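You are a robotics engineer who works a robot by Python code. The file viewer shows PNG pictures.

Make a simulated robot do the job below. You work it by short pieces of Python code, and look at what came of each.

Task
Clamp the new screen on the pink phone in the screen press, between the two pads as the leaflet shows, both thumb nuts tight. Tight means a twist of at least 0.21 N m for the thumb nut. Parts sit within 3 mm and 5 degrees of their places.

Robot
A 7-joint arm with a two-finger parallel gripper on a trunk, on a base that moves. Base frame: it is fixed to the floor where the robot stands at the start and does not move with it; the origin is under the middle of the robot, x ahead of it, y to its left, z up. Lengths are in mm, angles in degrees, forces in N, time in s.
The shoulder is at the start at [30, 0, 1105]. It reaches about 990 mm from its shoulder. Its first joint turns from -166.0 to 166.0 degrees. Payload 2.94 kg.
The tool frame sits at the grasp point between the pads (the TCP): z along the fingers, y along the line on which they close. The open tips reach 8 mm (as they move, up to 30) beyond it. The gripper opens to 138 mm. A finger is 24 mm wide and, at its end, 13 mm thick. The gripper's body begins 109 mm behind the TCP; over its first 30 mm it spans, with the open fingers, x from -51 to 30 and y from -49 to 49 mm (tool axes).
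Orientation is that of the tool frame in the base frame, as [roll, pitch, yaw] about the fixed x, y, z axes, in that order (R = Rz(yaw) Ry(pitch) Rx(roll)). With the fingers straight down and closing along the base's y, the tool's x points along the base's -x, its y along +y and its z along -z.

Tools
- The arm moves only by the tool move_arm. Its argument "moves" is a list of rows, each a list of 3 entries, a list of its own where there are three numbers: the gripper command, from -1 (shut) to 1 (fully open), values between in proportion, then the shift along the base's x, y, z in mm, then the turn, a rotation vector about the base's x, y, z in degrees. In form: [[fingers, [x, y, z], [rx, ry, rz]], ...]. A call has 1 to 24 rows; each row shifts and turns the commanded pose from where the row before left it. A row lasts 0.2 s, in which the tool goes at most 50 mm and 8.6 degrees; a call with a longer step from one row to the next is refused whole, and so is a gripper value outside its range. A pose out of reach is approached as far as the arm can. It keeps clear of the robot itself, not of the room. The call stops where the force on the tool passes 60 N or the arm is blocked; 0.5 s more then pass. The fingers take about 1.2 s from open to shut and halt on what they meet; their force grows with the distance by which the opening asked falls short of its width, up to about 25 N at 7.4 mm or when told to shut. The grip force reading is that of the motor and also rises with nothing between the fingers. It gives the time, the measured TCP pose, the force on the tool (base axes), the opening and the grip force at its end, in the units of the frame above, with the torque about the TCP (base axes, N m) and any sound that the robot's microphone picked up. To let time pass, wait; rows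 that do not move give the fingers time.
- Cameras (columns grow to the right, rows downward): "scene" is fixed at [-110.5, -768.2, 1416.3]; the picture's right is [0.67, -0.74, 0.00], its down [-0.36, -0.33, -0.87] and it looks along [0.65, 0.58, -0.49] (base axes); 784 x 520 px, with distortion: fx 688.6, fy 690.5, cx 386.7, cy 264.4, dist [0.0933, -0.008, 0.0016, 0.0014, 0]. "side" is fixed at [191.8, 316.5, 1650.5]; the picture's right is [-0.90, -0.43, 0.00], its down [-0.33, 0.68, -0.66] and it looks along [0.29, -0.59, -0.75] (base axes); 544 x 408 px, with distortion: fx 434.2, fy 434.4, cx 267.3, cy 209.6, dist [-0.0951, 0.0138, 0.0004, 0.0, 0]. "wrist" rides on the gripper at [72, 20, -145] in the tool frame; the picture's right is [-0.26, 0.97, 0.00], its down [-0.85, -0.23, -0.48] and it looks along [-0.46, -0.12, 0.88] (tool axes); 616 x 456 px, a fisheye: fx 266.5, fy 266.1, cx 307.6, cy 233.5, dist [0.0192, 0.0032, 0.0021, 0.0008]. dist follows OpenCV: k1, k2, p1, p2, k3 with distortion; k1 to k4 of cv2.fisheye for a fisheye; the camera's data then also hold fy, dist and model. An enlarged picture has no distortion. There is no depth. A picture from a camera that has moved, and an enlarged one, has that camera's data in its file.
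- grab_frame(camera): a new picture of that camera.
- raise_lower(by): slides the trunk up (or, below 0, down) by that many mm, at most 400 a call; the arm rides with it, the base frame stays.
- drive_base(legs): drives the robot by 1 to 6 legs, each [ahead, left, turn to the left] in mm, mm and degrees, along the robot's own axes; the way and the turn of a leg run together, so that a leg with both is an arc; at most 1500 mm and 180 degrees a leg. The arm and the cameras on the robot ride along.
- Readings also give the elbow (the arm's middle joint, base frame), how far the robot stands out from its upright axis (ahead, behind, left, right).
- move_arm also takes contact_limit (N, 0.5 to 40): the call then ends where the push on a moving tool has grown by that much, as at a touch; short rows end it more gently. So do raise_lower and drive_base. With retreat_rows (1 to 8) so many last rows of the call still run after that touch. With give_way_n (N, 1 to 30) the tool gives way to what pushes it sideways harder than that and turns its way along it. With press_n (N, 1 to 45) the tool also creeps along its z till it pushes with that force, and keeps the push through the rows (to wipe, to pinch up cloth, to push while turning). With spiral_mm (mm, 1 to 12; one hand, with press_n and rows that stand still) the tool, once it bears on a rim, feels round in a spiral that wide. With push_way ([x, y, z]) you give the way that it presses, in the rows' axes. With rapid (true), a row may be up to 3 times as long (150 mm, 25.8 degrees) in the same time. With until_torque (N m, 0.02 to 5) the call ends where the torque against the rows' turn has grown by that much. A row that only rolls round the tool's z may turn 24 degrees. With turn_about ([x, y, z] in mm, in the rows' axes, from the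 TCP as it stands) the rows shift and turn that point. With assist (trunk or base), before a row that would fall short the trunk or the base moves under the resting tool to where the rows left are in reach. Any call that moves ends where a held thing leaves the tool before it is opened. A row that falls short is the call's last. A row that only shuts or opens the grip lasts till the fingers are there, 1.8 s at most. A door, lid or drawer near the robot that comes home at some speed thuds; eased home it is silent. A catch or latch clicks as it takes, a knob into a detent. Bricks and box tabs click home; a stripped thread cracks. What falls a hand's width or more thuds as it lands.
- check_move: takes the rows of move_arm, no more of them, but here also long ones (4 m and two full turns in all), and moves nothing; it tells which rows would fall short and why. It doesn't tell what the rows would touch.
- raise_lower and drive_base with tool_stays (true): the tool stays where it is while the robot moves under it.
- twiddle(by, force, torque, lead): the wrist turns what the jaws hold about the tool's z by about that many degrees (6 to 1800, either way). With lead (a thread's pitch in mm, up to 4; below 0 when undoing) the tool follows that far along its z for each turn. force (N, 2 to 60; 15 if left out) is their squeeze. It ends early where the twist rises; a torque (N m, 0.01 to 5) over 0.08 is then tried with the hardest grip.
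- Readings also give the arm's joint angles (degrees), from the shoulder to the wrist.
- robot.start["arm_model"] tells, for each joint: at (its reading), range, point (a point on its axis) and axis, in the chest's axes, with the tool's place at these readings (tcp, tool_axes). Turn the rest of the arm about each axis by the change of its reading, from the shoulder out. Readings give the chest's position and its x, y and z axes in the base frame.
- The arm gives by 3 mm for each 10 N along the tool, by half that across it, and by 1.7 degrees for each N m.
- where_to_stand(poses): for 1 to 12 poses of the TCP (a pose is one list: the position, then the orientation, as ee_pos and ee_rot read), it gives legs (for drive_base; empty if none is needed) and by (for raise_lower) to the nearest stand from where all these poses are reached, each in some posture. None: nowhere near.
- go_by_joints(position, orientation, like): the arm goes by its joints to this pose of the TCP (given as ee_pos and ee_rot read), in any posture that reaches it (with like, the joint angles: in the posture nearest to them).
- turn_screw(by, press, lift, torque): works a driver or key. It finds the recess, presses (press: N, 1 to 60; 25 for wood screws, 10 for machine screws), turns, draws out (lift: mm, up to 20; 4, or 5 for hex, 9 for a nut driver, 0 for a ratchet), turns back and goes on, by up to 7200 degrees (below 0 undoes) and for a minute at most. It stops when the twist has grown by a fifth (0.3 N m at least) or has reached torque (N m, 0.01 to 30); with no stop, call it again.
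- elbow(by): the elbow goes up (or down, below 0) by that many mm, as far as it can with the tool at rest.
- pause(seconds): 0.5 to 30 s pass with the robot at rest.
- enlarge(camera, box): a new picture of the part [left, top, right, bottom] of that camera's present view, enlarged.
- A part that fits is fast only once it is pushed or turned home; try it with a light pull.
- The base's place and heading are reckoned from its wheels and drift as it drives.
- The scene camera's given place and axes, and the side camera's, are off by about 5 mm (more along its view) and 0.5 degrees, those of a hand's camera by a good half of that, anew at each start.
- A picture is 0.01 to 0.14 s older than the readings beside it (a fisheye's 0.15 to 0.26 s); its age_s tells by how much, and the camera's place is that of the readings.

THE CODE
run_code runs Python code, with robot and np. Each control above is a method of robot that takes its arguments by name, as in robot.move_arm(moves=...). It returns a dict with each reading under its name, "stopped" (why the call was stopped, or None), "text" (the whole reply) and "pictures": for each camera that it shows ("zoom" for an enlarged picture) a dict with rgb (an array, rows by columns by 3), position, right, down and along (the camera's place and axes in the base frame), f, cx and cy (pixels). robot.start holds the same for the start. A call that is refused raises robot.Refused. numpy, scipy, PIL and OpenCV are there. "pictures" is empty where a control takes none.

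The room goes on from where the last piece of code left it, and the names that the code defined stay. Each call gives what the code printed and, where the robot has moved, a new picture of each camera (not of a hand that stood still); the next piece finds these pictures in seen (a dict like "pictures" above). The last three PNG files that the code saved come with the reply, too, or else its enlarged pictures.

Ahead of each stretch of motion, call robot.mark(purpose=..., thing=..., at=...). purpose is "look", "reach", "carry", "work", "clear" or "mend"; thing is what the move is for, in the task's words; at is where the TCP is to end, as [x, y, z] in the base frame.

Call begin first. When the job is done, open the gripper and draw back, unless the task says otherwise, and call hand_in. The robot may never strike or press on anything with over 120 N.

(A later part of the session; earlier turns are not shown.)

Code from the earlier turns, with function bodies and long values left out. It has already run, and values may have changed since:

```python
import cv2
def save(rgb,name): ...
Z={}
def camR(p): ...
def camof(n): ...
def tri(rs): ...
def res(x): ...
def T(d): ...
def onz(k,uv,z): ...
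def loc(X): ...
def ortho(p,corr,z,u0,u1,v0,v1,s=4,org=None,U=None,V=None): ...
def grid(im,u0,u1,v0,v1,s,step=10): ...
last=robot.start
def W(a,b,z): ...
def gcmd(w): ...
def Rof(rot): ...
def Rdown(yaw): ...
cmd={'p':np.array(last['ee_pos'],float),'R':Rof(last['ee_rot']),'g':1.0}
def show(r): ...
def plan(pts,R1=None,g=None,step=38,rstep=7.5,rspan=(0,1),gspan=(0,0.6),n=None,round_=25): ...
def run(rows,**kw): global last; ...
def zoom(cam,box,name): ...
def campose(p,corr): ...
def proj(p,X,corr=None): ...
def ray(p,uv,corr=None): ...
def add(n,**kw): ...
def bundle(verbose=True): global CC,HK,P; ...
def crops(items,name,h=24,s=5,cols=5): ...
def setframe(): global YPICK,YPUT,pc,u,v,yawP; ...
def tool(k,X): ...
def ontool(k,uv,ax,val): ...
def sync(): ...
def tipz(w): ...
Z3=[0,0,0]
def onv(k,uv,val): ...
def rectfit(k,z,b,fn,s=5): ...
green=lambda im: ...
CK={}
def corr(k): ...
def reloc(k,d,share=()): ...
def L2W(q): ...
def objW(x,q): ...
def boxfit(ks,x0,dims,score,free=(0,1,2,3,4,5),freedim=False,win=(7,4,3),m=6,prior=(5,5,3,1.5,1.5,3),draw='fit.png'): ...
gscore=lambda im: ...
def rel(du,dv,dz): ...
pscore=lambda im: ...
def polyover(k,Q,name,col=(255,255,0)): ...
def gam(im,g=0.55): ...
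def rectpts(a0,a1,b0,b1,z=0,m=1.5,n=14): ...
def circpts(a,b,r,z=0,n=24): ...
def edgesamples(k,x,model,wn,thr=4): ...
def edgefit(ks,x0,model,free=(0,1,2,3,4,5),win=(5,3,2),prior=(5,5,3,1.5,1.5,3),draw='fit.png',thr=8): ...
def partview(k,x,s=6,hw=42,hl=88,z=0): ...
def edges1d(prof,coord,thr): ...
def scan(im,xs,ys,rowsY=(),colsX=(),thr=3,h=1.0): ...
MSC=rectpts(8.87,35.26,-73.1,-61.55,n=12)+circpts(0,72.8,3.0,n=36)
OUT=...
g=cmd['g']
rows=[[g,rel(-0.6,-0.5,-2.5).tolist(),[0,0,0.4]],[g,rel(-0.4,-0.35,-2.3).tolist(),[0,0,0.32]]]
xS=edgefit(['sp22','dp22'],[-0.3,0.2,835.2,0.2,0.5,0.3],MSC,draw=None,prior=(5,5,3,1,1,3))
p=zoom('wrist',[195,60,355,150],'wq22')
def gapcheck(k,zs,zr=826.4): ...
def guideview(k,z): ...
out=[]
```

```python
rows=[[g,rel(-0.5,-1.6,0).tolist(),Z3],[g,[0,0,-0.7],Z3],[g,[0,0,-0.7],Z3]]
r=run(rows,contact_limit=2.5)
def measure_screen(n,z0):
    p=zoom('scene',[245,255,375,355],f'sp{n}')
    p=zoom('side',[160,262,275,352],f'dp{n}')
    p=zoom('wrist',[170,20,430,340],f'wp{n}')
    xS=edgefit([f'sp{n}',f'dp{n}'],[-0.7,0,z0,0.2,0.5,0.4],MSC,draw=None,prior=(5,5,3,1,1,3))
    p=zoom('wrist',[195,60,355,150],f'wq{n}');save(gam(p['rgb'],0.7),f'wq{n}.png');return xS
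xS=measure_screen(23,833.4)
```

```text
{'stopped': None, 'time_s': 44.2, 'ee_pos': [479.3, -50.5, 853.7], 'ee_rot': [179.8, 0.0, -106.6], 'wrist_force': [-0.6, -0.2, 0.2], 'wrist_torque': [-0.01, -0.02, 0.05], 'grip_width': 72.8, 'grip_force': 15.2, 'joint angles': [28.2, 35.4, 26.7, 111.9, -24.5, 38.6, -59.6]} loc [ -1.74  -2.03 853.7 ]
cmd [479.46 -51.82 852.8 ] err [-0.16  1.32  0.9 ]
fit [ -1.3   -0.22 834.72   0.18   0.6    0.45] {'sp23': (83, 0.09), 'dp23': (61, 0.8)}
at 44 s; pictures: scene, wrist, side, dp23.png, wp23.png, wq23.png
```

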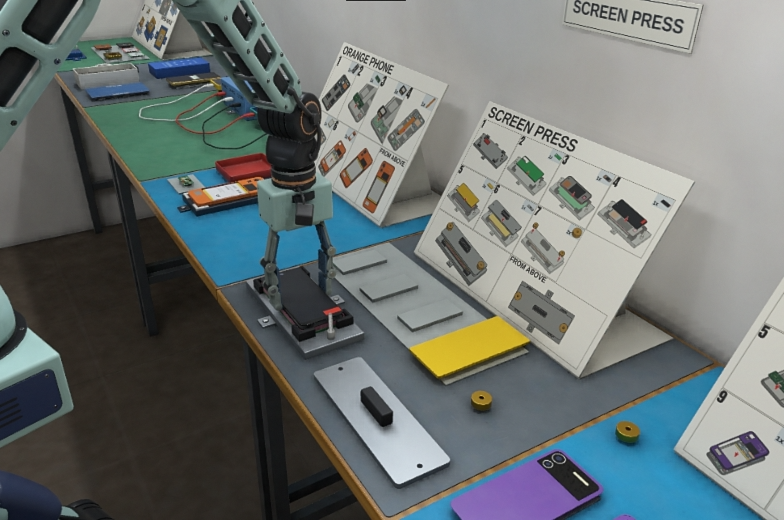

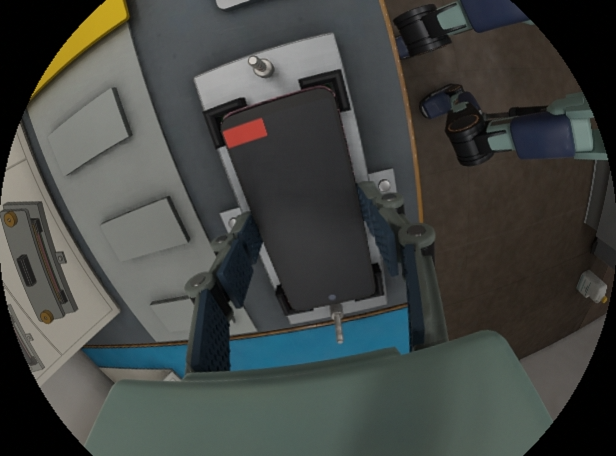

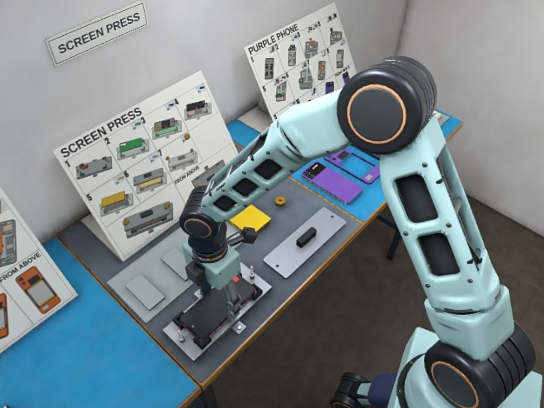

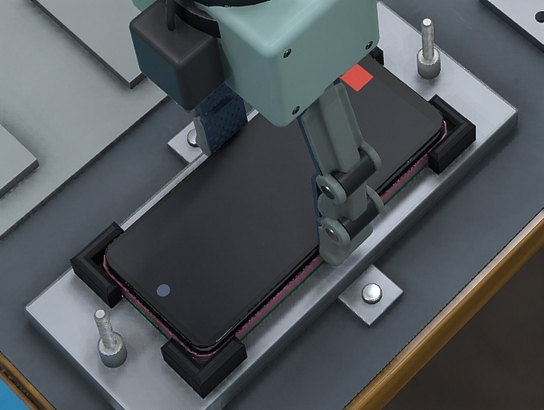

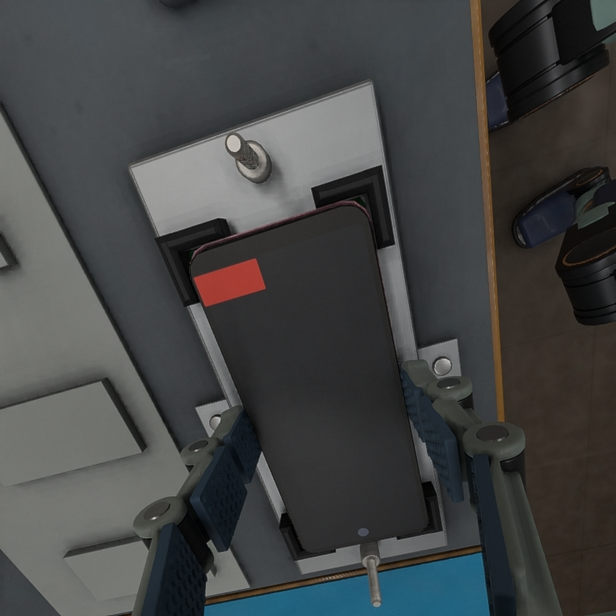

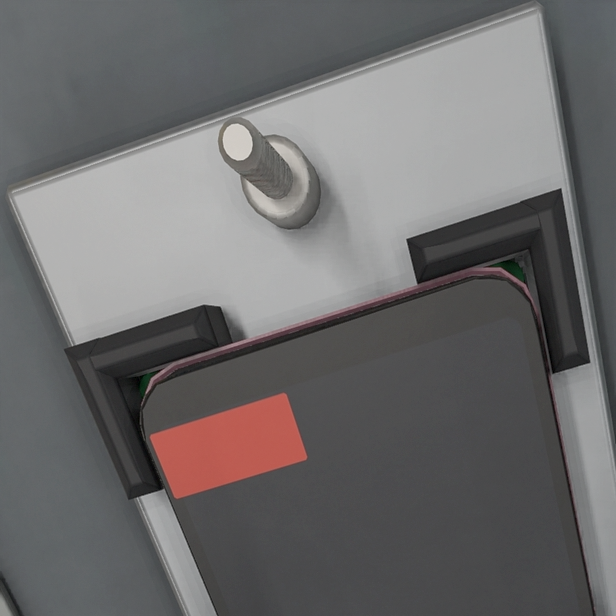

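```python
rows=[[g,rel(0.2,0,-0.7).tolist(),Z3],[g,[0,0,-0.7],Z3],[g,[0,0,-0.6],Z3]]
r=run(rows,contact_limit=2.5)
xS=measure_screen(24,833.0)
reloc('wp24',{'studB':(233,143),'baseFB':(128,166),'baseNB':(372,81)},share=['wq24'])
gapcheck('wq24',xS[2])
```

```text
{'stopped': "stopped in row 2: the force on the tool changed by as much as was asked; the commanded pose now lies on the row's line, as far along as the tool got", 'time_s': 45.1, 'ee_pos': [479.1, -50.5, 853.6], 'ee_rot': [179.8, 0.0, -106.6], 'wrist_force': [0.6, -0.9, -0.5], 'wrist_torque': [0.01, -0.02, -0.02], 'grip_width': 72.8, 'grip_force': 14.6, 'joint angles': [28.1, 35.4, 26.7, 111.9, -24.5, 38.6, -59.5]} loc [ -1.93  -2.09 853.6 ]
  > stopped in row 2: the force on the tool changed by as much as was asked; the commanded pose now lies on the row's line, as far along as the tool got
cmd [479.1 -50.5 853.6] err [0. 0. 0.]
fit [ -1.56  -0.28 834.65   0.16   0.62   0.4 ] {'sp24': (83, 0.09), 'dp24': (61, 0.7)}
reloc wp24 [ 0.68 -0.73 -0.67 -0.08 -0.23  0.19] {'studB': [0.2, -0.3], 'baseFB': [-0.0, 0.6], 'baseNB': [-0.1, -0.3]}
at screen height
y -67 [(-42.29, 6), (-40.03, 7), (-37.54, 20), (-37.06, 13), (-36.6, 15), (7.88, 31), (33.98, 32), (35.0, 16), (36.46, 5), (39.08, 8), (41.01, 7), (42.66, 13)]
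x -10 [(-80.92, 16), (-81.57, 10), (-82.24, 28), (-84.84, 5)]
x 0 [(-80.73, 18), (-81.46, 14), (-82.17, 33)]
x 15 [(-61.69, 32), (-73.16, 31), (-80.49, 18), (-81.35, 13), (-81.96, 37), (-82.52, 46), (-88.45, 40)]
at rim height
y -67 [(-43.39, 7), (-41.1, 7), (-38.41, 19), (-37.94, 15), (-37.44, 15), (9.3, 31), (36.71, 31), (37.76, 16), (39.32, 5), (42.11, 8)]
x -10 [(-81.23, 16), (-81.91, 10), (-82.6, 30), (-85.34, 4)]
x 0 [(-81.05, 19), (-81.81, 15), (-82.51, 34)]
x 15 [(-61.04, 31), (-73.09, 29), (-80.8, 18), (-81.71, 12), (-82.34, 42), (-82.91, 39), (-85.18, 6), (-86.34, 5), (-86.98, 6), (-88.15, 10)]
at 45 s; pictures: scene, wrist, side, wp24.png, wq24.png, o1.png
```

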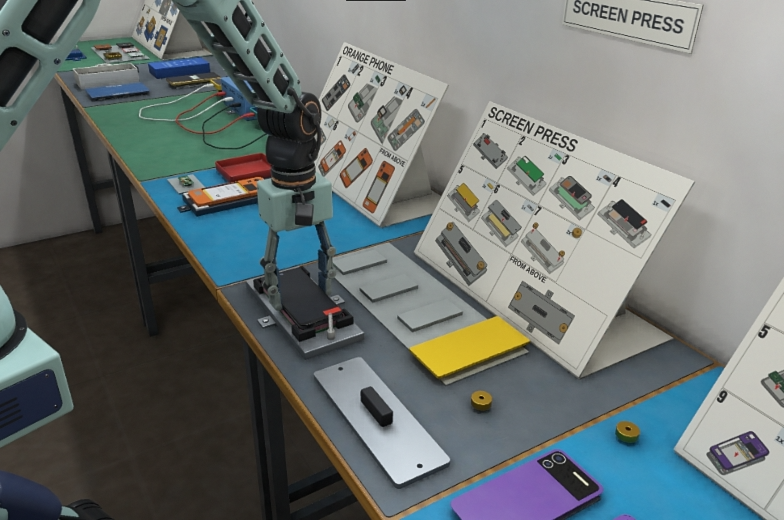

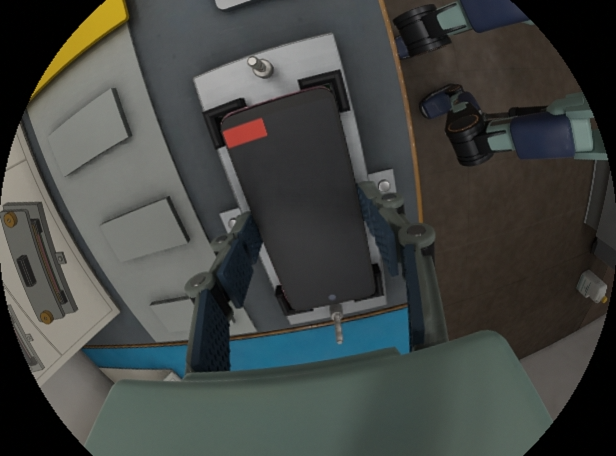

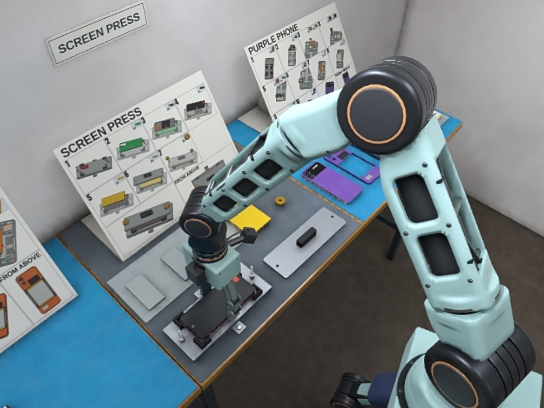

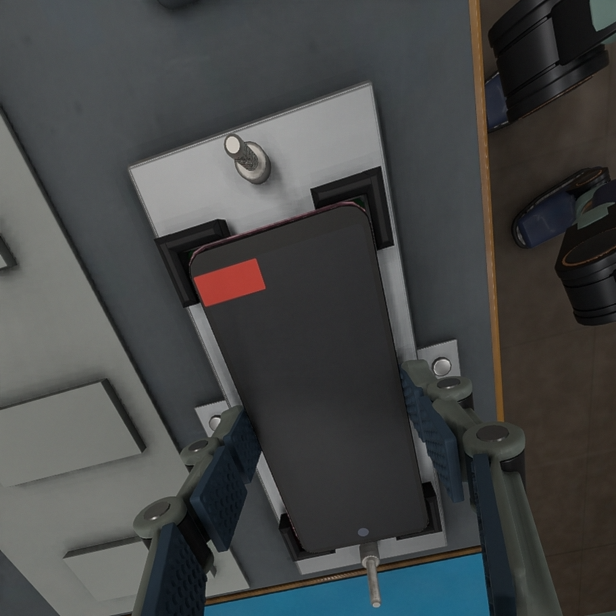

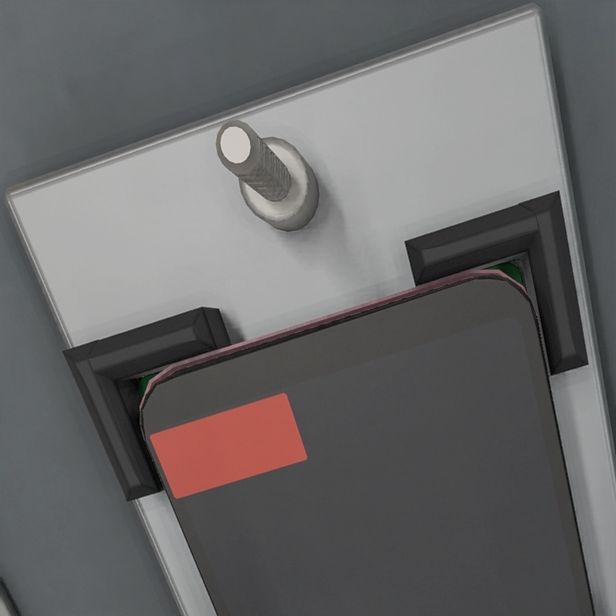

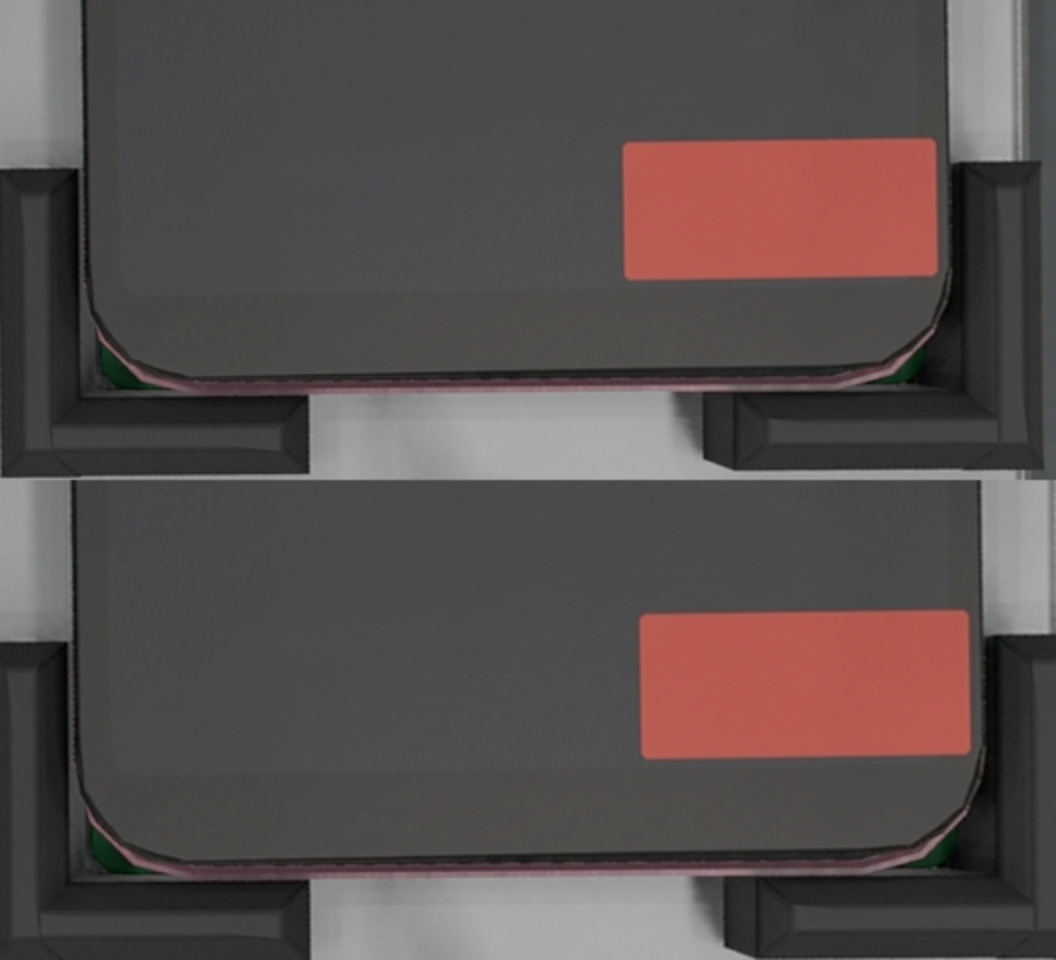

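```python
rows=[[g,rel(0.4,0,0.6).tolist(),[0,0,-0.1]],[g,rel(0.7,0,0).tolist(),[0,0,-0.1]]]
r=run(rows)
xS=measure_screen(25,835.0)
```

```text
{'stopped': None, 'time_s': 45.6, 'ee_pos': [479.6, -52.8, 854.9], 'ee_rot': [179.8, 0.0, -106.6], 'wrist_force': [-0.5, 0.1, 0.1], 'wrist_torque': [0.01, 0.02, -0.01], 'grip_width': 72.8, 'grip_force': 14.6, 'joint angles': [28.5, 35.2, 26.8, 112.0, -24.4, 38.7, -59.9]} loc [ -0.78  -4.14 854.9 ]
cmd [480.15 -50.82 854.2 ] err [-0.55 -1.98  0.7 ]
fit [ -1.47  -2.16 835.54   0.18   0.62   0.42] {'sp25': (84, 0.09), 'dp25': (61, 0.71)}
at 46 s; pictures: scene, wrist, side, dp25.png, wp25.png, wq25.png
```

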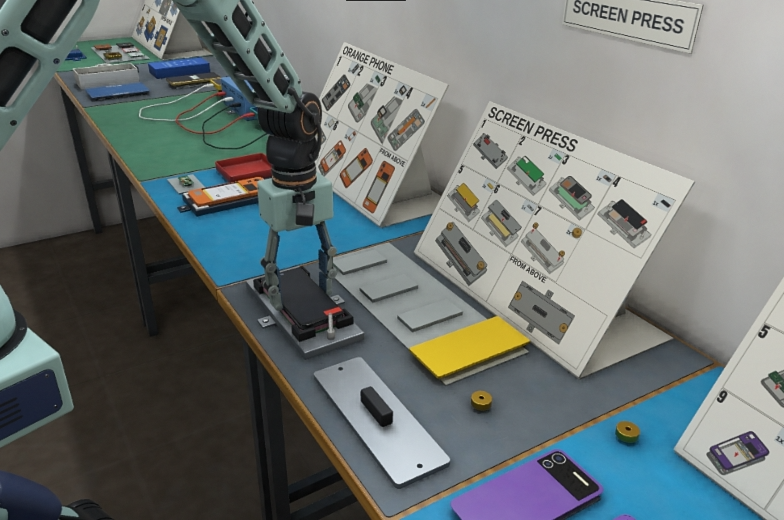

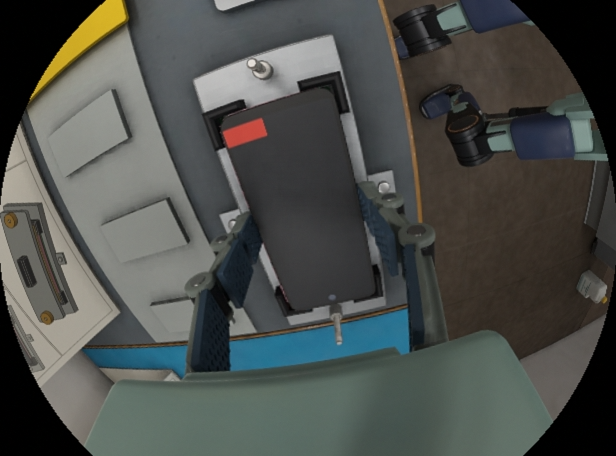

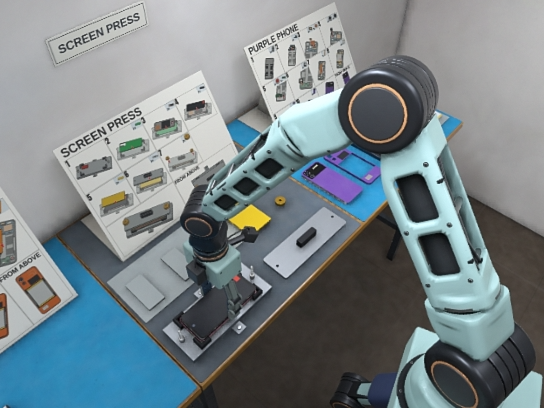

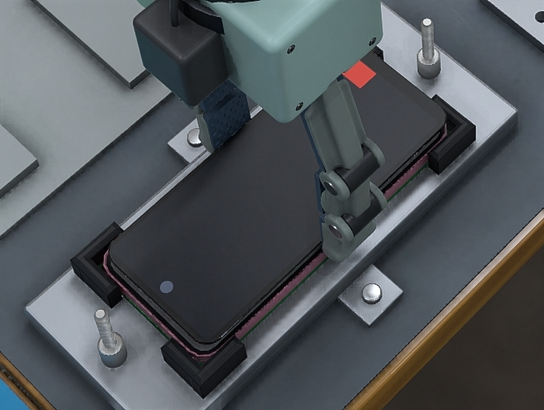

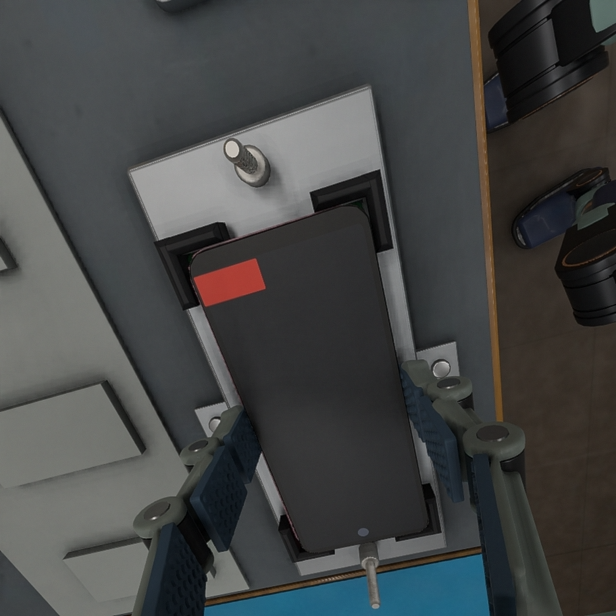

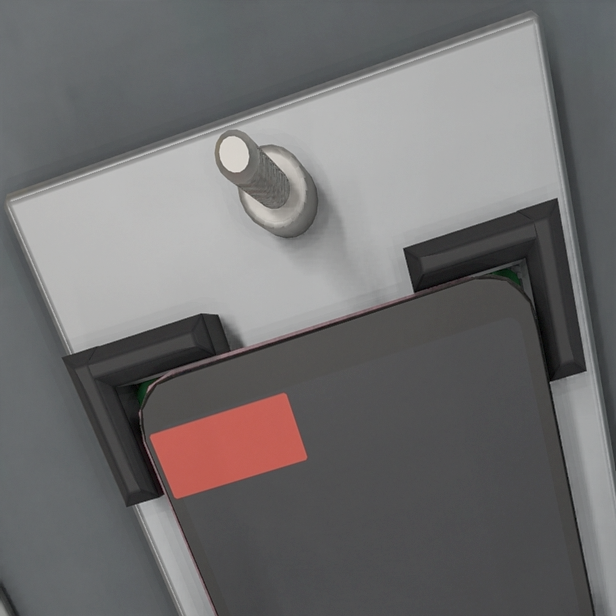

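```python
rows=[[g,rel(0.5,0.9,-0.2).tolist(),Z3],[g,rel(0.4,0.8,-0.3).tolist(),Z3]]
r=run(rows)
xS=measure_screen(26,835.0)
```

```text
{'stopped': None, 'time_s': 46.3, 'ee_pos': [482.0, -49.9, 854.6], 'ee_rot': [179.8, 0.0, -106.6], 'wrist_force': [-0.6, -0.7, -0.2], 'wrist_torque': [0.0, -0.02, 0.02], 'grip_width': 72.8, 'grip_force': 14.8, 'joint angles': [28.0, 35.5, 26.7, 111.4, -24.5, 39.0, -59.5]} loc [  0.67  -0.67 854.6 ]
cmd [481.51 -49.46 853.7 ] err [ 0.49 -0.44  0.9 ]
fit [  0.44   1.27 835.29   0.14   0.69   0.41] {'sp26': (84, 0.11), 'dp26': (61, 0.69)}
at 46 s; pictures: scene, wrist, side, dp26.png, wp26.png, wq26.png
```

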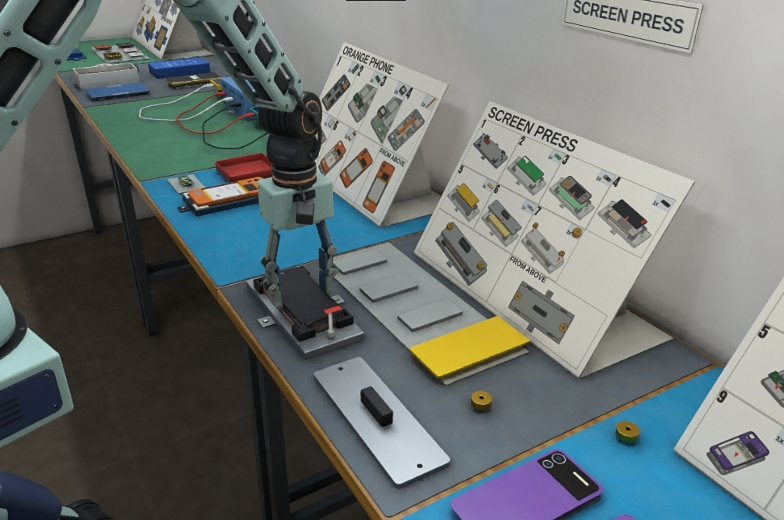

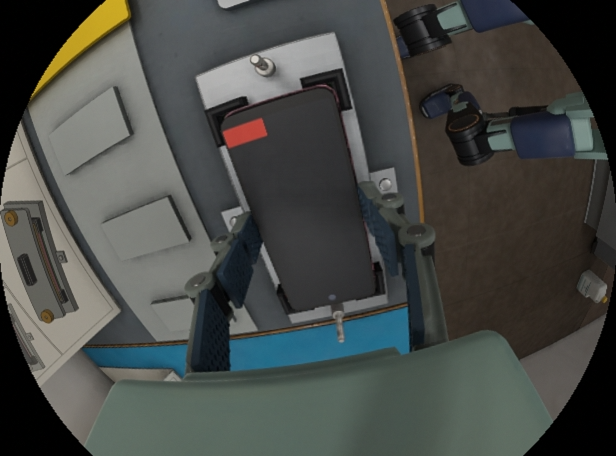

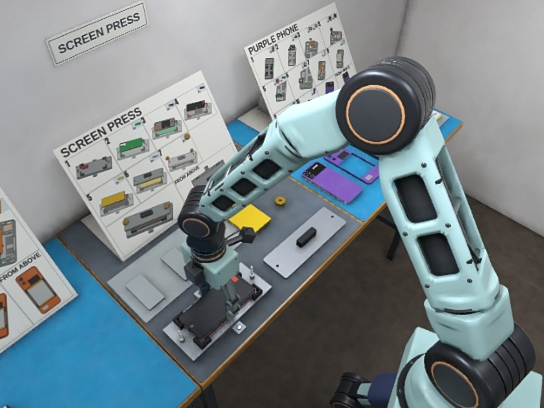

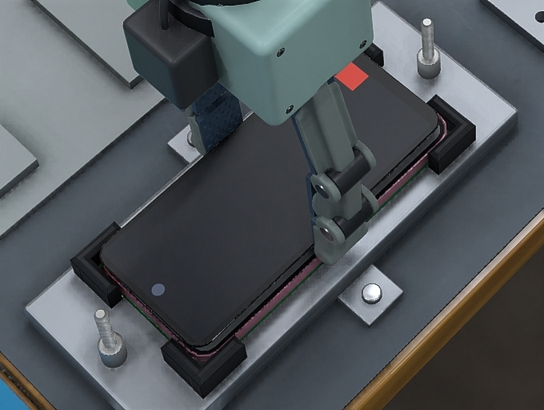

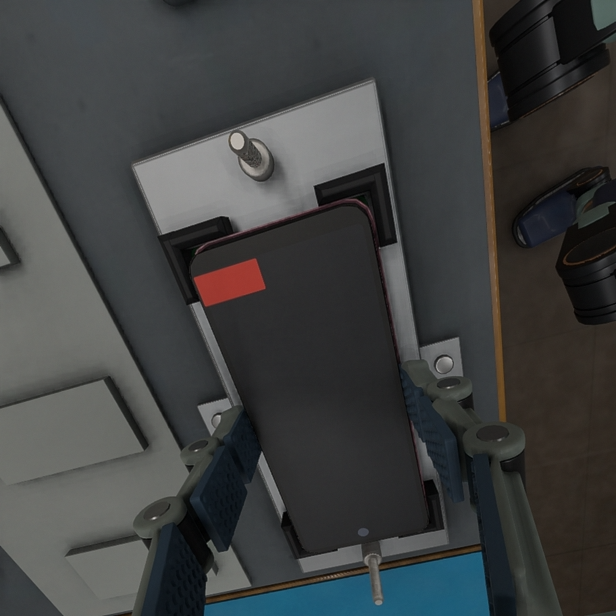

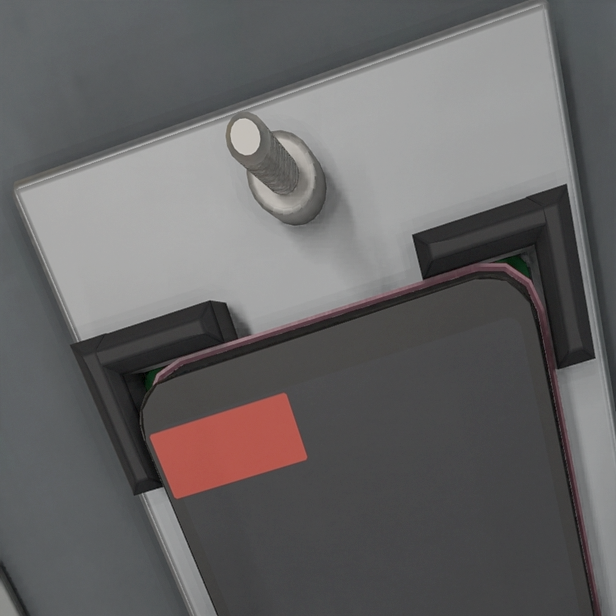

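```python
rows=[[g,rel(-0.2,-0.35,-0.5).tolist(),Z3]]
r=run(rows)
xS=measure_screen(27,834.8)
```

```text
{'stopped': None, 'time_s': 46.8, 'ee_pos': [481.9, -51.4, 854.8], 'ee_rot': [179.8, 0.0, -106.6], 'wrist_force': [-0.6, -0.4, -0.5], 'wrist_torque': [-0.04, -0.01, 0.0], 'grip_width': 72.8, 'grip_force': 15.0, 'joint angles': [28.1, 35.5, 26.7, 111.6, -24.5, 38.8, -59.6]} loc [  1.01  -2.13 854.8 ]
cmd [481.22 -49.74 853.2 ] err [ 0.68 -1.66  1.6 ]
fit [ -0.05   0.47 835.18   0.18   0.64   0.42] {'sp27': (83, 0.09), 'dp27': (61, 0.69)}
at 47 s; pictures: scene, wrist, side, dp27.png, wp27.png, wq27.png
```

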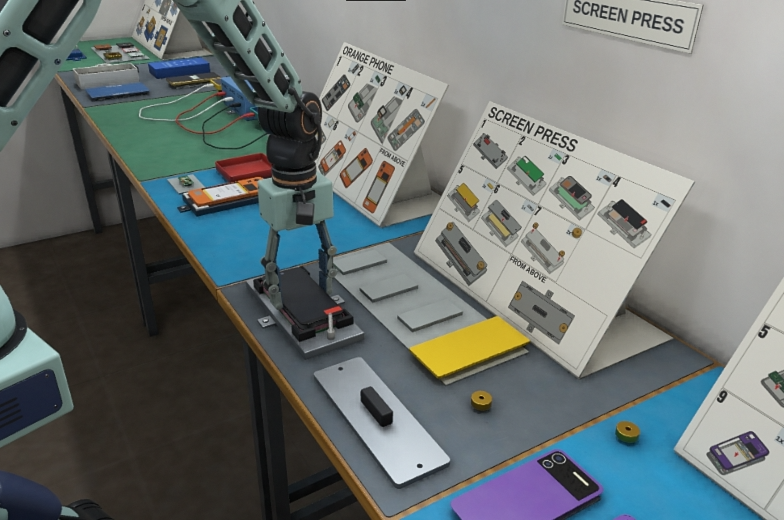

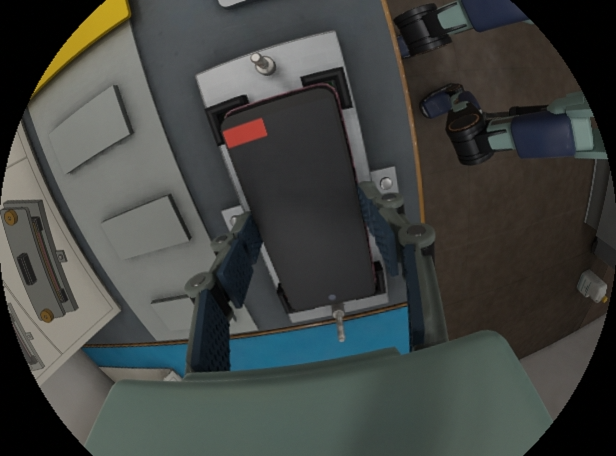

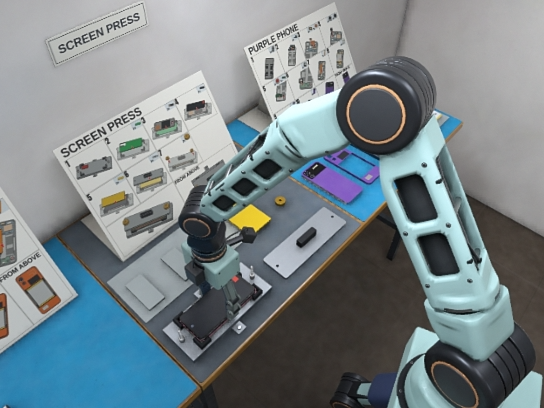

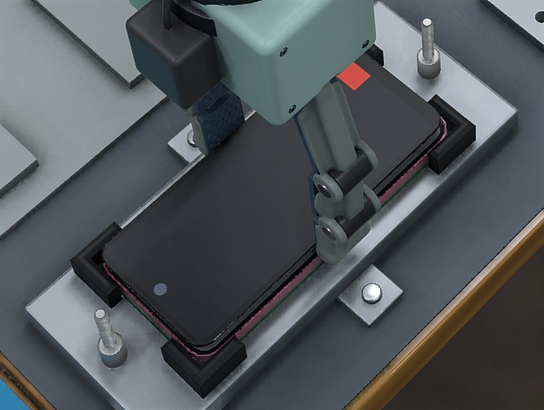

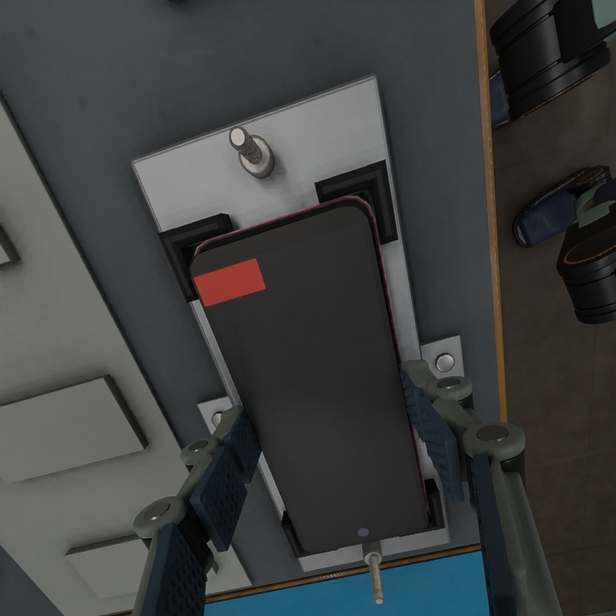

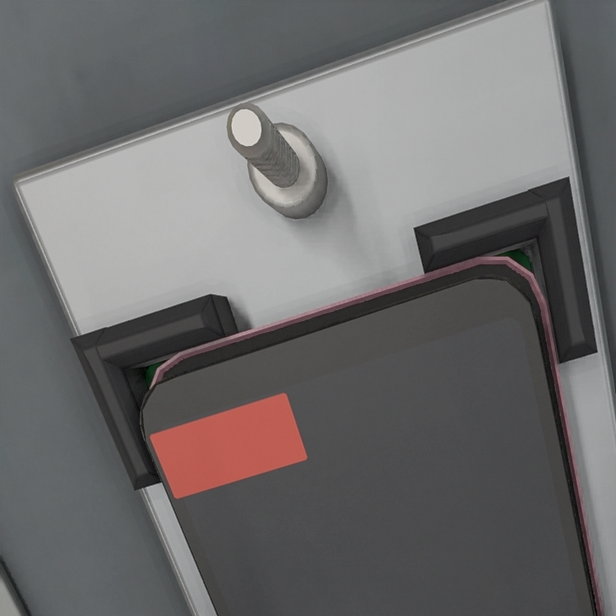

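```python
def wait(t=0.8):
    global last
    last=robot.pause(seconds=t);show(last)
wait(1.0)
xS=measure_screen(28,834.8)
```

```text
{'stopped': None, 'time_s': 47.8, 'ee_pos': [481.9, -51.4, 854.8], 'ee_rot': [179.8, 0.0, -106.6], 'wrist_force': [0.4, 0.1, 0.4], 'wrist_torque': [-0.01, -0.04, 0.03], 'grip_width': 72.8, 'grip_force': 14.5, 'joint angles': [28.1, 35.5, 26.7, 111.6, -24.5, 38.8, -59.6]} loc [  1.01  -2.13 854.8 ]
  > mean force: [0.09, 0.27, -0.47]
fit [ -0.03   0.38 835.18   0.16   0.65   0.41] {'sp28': (83, 0.09), 'dp28': (61, 0.7)}
at 48 s; pictures: scene, wrist, side, dp28.png, wp28.png, wq28.png
```

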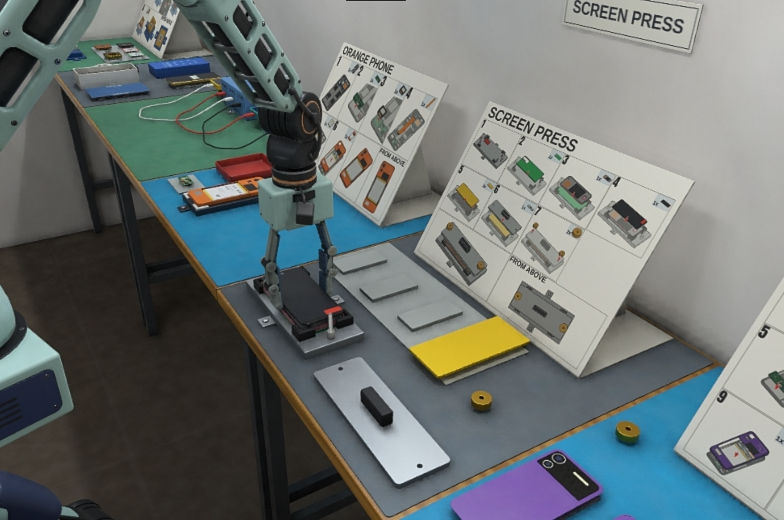

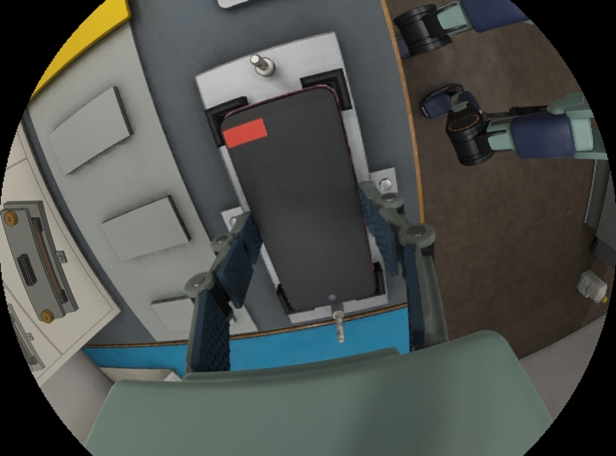

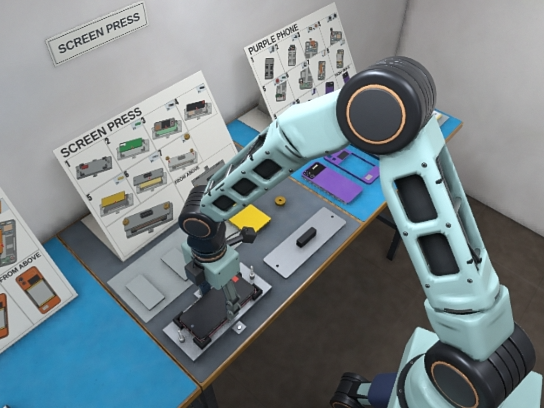

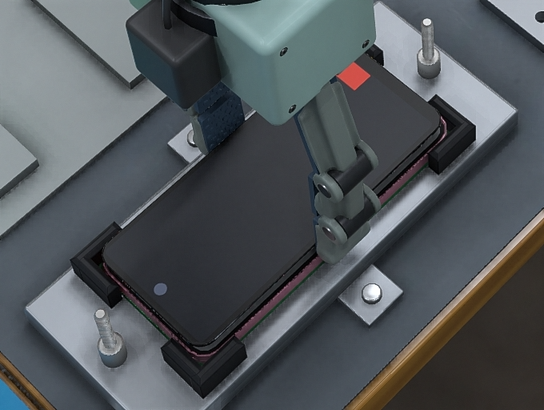

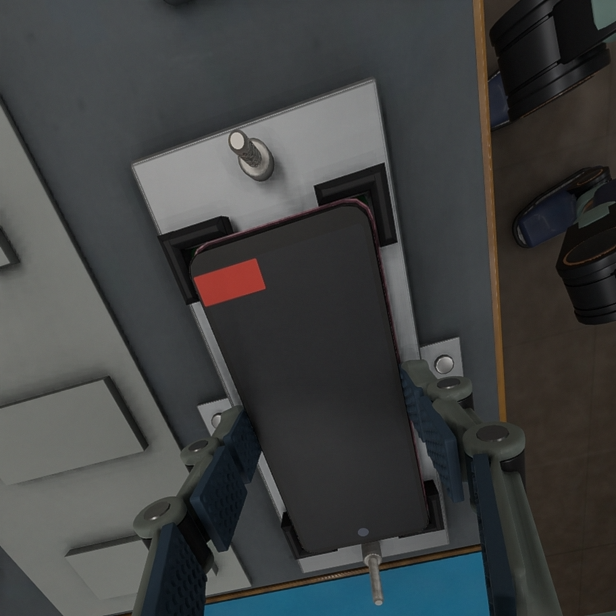

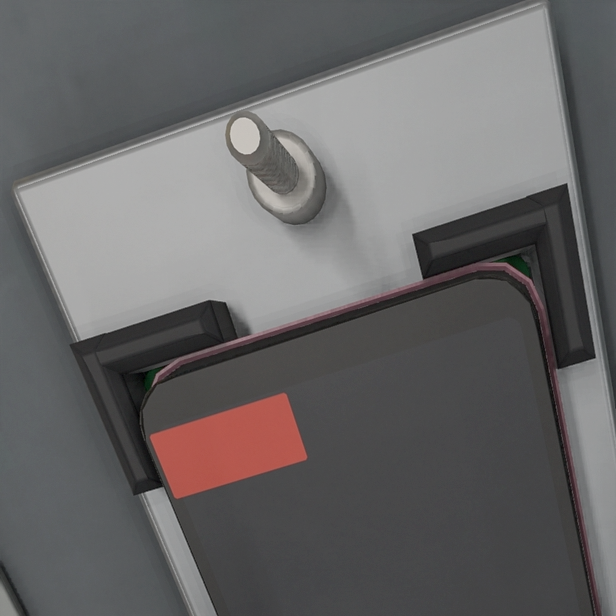

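```python
reloc('wp28',{'studB':(236.5,140),'studA':(379,601),'tabN':(444,364),'baseFB':(133,165),'baseNB':(373,80)},share=['wq28'])
def lines(k,z,ys_,xs_,thr=5):
    im,xs,ys=partview(k,[0,0,z,0,0,0],s=8,hw=46,hl=90);im=gam(im,0.7)
    for y in ys_: print(' y',y,[e for e in edges1d(im[np.abs(ys-y)<2].mean(0),xs,thr) if 34<abs(e[0])<40])
    for x_ in xs_: print(' x',x_,[e for e in edges1d(im[:,np.abs(xs-x_)<2].mean(1),ys,thr) if 78<abs(e[0])<85])
    return im
print('screen plane');a=lines('wq28',835.6,(-58,-45),(-22,0,22));lines('wp28',835.6,(-55,-30,35,55),())
print('rim plane');b_=lines('wq28',826.8,(-58,-45),(-22,0,22));b_=lines('wp28',826.8,(-55,-30,35,55),())
p=zoom('wrist',[335,225,395,320],'wz28');save(gam(p['rgb'],0.7),'wz28.png')
p=zoom('scene',[270,280,355,337],'sz28');save(gam(p['rgb'],0.7),'sz28.png')
```

```text
reloc wp28 [ 0.04  0.95 -1.15 -0.26  0.1  -0.16] {'studB': [0.7, 0.4], 'studA': [-1.1, 0.2], 'tabN': [-0.1, -0.2], 'baseFB': [-0.5, 0.9], 'baseNB': [0.4, -1.4]}
screen plane
 y -58 [(-39.04, 7), (-37.35, 16), (-36.87, 23), (-36.1, 21), (-35.53, 22), (36.36, 10), (36.77, 56)]
 y -45 [(-39.12, 8), (-37.38, 15), (-36.88, 21), (-36.53, 5), (-36.13, 18), (-35.61, 20), (36.24, 11), (36.66, 51)]
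 x -22 [(-80.46, 19), (-81.01, 5), (-81.6, 20), (-82.77, 32), (-83.19, 5)]
 x 0 [(-80.18, 24), (-80.63, 5), (-81.58, 19), (-82.17, 31), (-82.66, 13)]
 x 22 [(-79.99, 24), (-81.51, 21), (-82.14, 20), (-82.69, 41), (-83.14, 5)]
 y -55 [(-37.01, 18), (-36.15, 10), (-35.53, 17), (36.03, 5), (36.73, 36)]
 y -30 [(-37.11, 17), (-36.16, 5), (-35.59, 11), (36.54, 27), (39.58, 5)]
 y 35 [(-36.93, 16), (-36.11, 11), (35.24, 6), (36.05, 30)]
 y 55 [(-37.71, 18), (-36.88, 11), (-36.21, 7), (35.92, 9)]
rim plane
 y -58 [(-38.35, 16), (-37.83, 21), (-37.36, 6), (-37.02, 21), (-36.42, 21), (39.37, 10), (39.76, 56)]
 y -45 [(-38.38, 14), (-37.84, 21), (-37.38, 7), (-37.05, 16), (-36.49, 19), (39.23, 12), (39.65, 52)]
 x -22 [(-80.79, 19), (-81.37, 5), (-82.0, 21), (-83.24, 32), (-83.64, 6)]
 x 0 [(-80.52, 26), (-81.0, 5), (-81.96, 20), (-82.62, 31), (-83.13, 15)]
 x 22 [(-80.32, 22), (-81.9, 21), (-82.58, 19), (-83.14, 43)]
 y -55 [(-37.97, 17), (-37.04, 9), (-36.41, 16), (38.99, 5), (39.72, 34)]
 y -30 [(-38.15, 17), (-37.09, 6), (-36.46, 10), (39.53, 26)]
 y 35 [(-37.85, 15), (-36.96, 11), (38.2, 7), (39.02, 29)]
 y 55 [(-38.71, 12), (-37.83, 12), (-37.09, 9), (38.29, 6)]
at 48 s; pictures: wz28.png, sz28.png
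```

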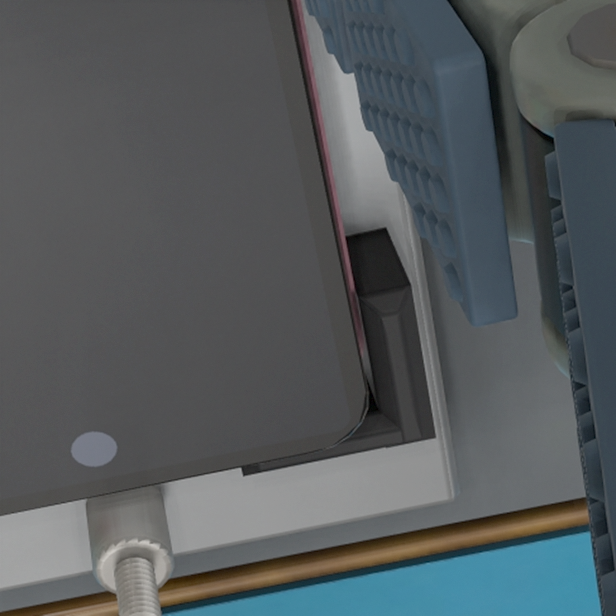

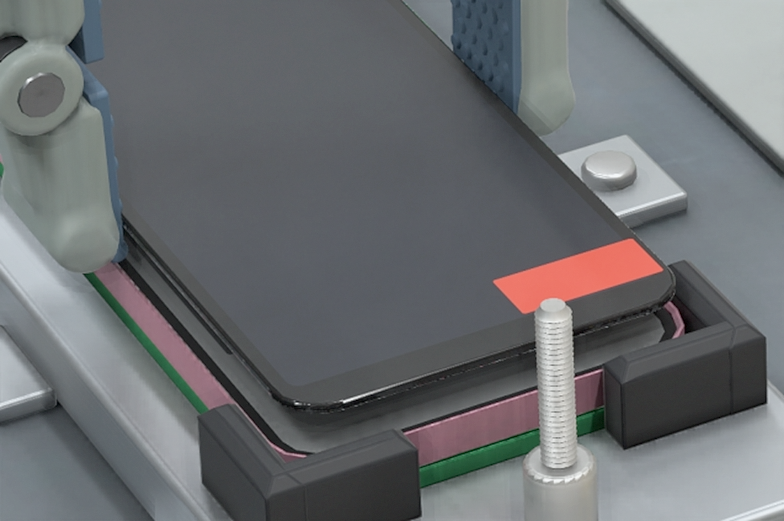

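```python
rows=[[g,rel(-0.3,-0.5,-0.3).tolist(),Z3],[g,Z3,Z3],[g,Z3,Z3]]
r=run(rows)
xS=measure_screen(29,834.8)
CK['wq29']=CK['wq28']
print('screen plane');a=lines('wq29',835.3,(-58,-45),(-22,0,22))
print('rim plane');b_=lines('wq29',826.8,(-58,-45),(-22,0,22))
```

```text
{'stopped': None, 'time_s': 48.5, 'ee_pos': [480.9, -51.1, 853.5], 'ee_rot': [179.9, 0.0, -106.6], 'wrist_force': [0.3, 0.5, -1.1], 'wrist_torque': [-0.03, -0.02, 0.05], 'grip_width': 72.8, 'grip_force': 14.4, 'joint angles': [28.1, 35.4, 26.7, 111.8, -24.5, 38.6, -59.6]} loc [ -0.03  -2.14 853.5 ]
  > mean force: [-0.11, 0.04, 0.94]
cmd [480.78 -50.13 852.9 ] err [ 0.12 -0.97  0.6 ]
fit [ -0.41  -0.19 834.65   0.17   0.54   0.47] {'sp29': (83, 0.09), 'dp29': (60, 0.65)}
screen plane
 y -58 [(-38.57, 6), (-38.12, 7), (-36.38, 18), (-35.9, 23), (-35.49, 8), (-35.15, 19), (-34.75, 22), (36.49, 10), (36.92, 56)]
 y -45 [(-38.2, 7), (-36.39, 16), (-35.91, 22), (-35.3, 10), (-34.84, 20), (36.38, 11), (36.81, 50)]
 x -22 [(-82.37, 20), (-83.04, 17), (-83.68, 6), (-84.21, 31)]
 x 0 [(-82.12, 28), (-83.0, 19), (-83.64, 36), (-84.12, 16)]
 x 22 [(-81.92, 24), (-83.0, 18), (-83.62, 23), (-84.19, 43), (-84.67, 7)]
rim plane
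 y -58 [(-39.61, 5), (-39.11, 7), (-37.31, 17), (-36.79, 23), (-36.36, 8), (-36.01, 20), (-35.59, 22), (39.41, 10), (39.84, 57)]
 y -45 [(-39.73, 6), (-39.21, 7), (-37.33, 15), (-36.8, 21), (-36.15, 11), (-35.67, 19), (39.3, 10), (39.73, 54)]
 x -22 [(-82.7, 19), (-83.4, 18), (-84.08, 6), (-84.63, 32)]
 x 0 [(-82.45, 27), (-83.35, 19), (-84.03, 36), (-84.55, 15)]
 x 22 [(-82.24, 25), (-83.39, 17), (-84.02, 22), (-84.61, 44)]
at 49 s; pictures: scene, wrist, side, dp29.png, wp29.png, wq29.png
```

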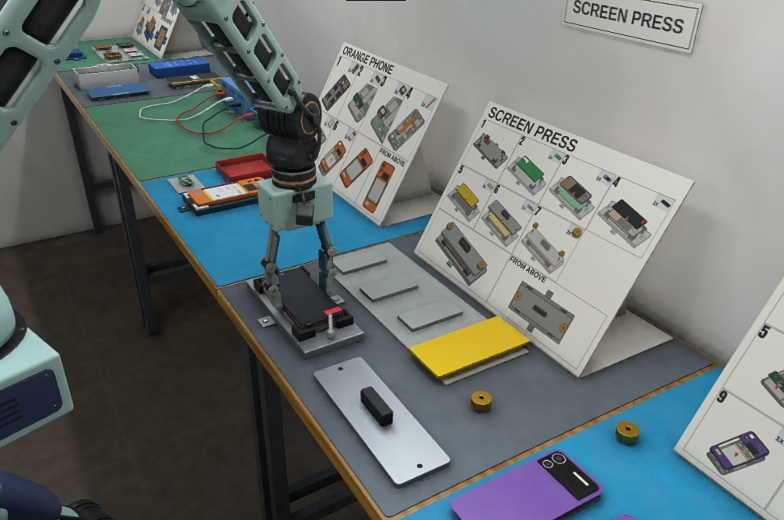

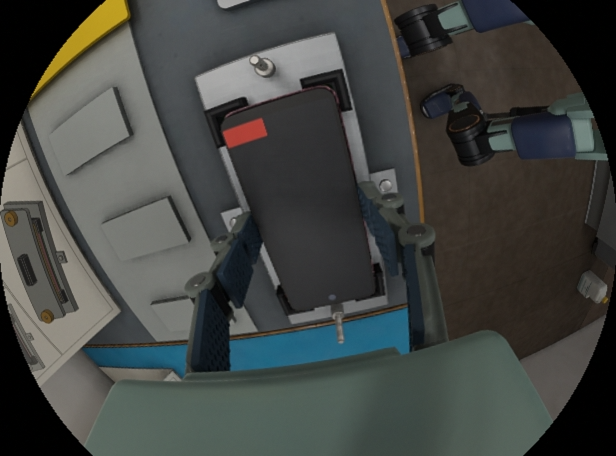

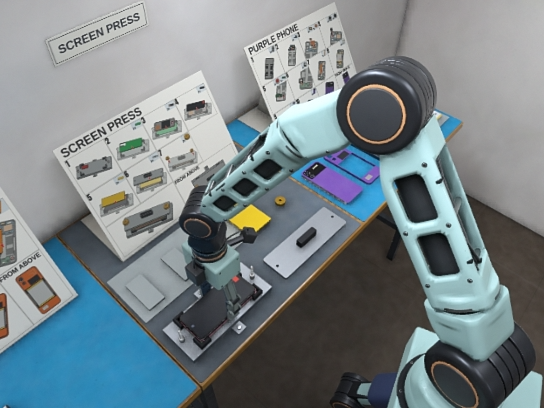

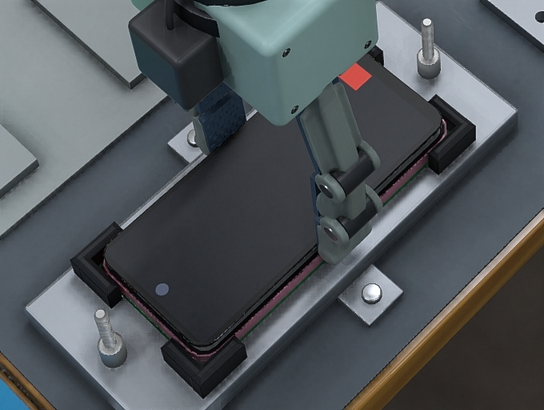

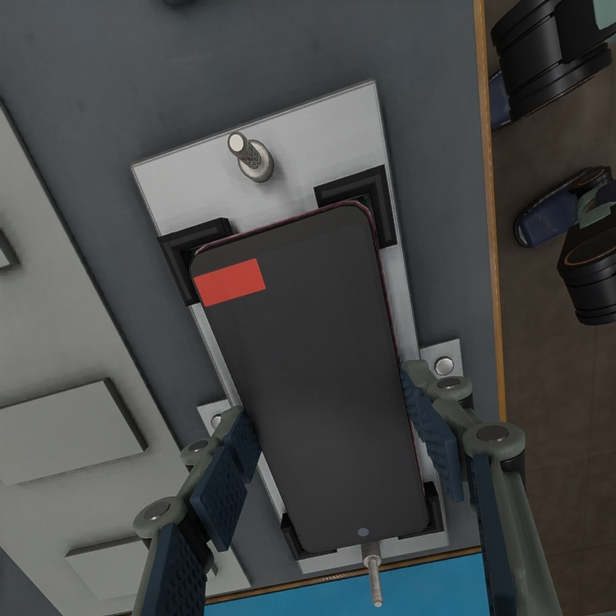

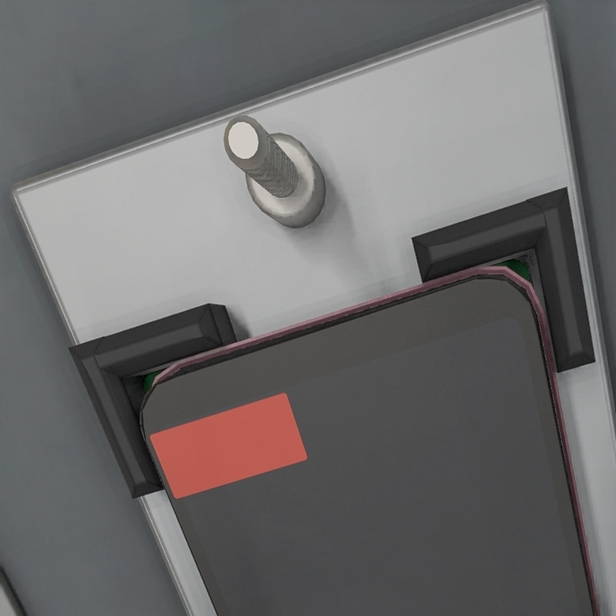

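```python
robot.mark(purpose='clear',thing='new screen',at=list(last['ee_pos']))
r=run([[gcmd(86),Z3,Z3],[gcmd(86),Z3,Z3]])
xS=measure_screen(30,827.3)
p=zoom('scene',[270,280,355,337],'sz30');save(gam(p['rgb'],0.7),'sz30.png')
```

```text
{'stopped': None, 'time_s': 49.3, 'ee_pos': [480.9, -51.1, 853.5], 'ee_rot': [179.8, 0.0, -106.6], 'wrist_force': [0.1, 0.8, 0.5], 'wrist_torque': [-0.02, 0.0, 0.01], 'grip_width': 86.0, 'grip_force': 0.1, 'joint angles': [28.1, 35.5, 26.7, 111.7, -24.5, 38.7, -59.6]} loc [ -0.03  -2.14 853.5 ]
  > mean force: [-0.02, 0.14, -0.04]
cmd [480.78 -50.13 852.9 ] err [ 0.12 -0.97  0.6 ]
fit [ -0.5   -0.29 827.35  -0.02   0.1    0.18] {'sp30': (82, 0.09), 'dp30': (60, 0.72)}
at 49 s; pictures: scene, wrist, side, wp30.png, wq30.png, sz30.png
```

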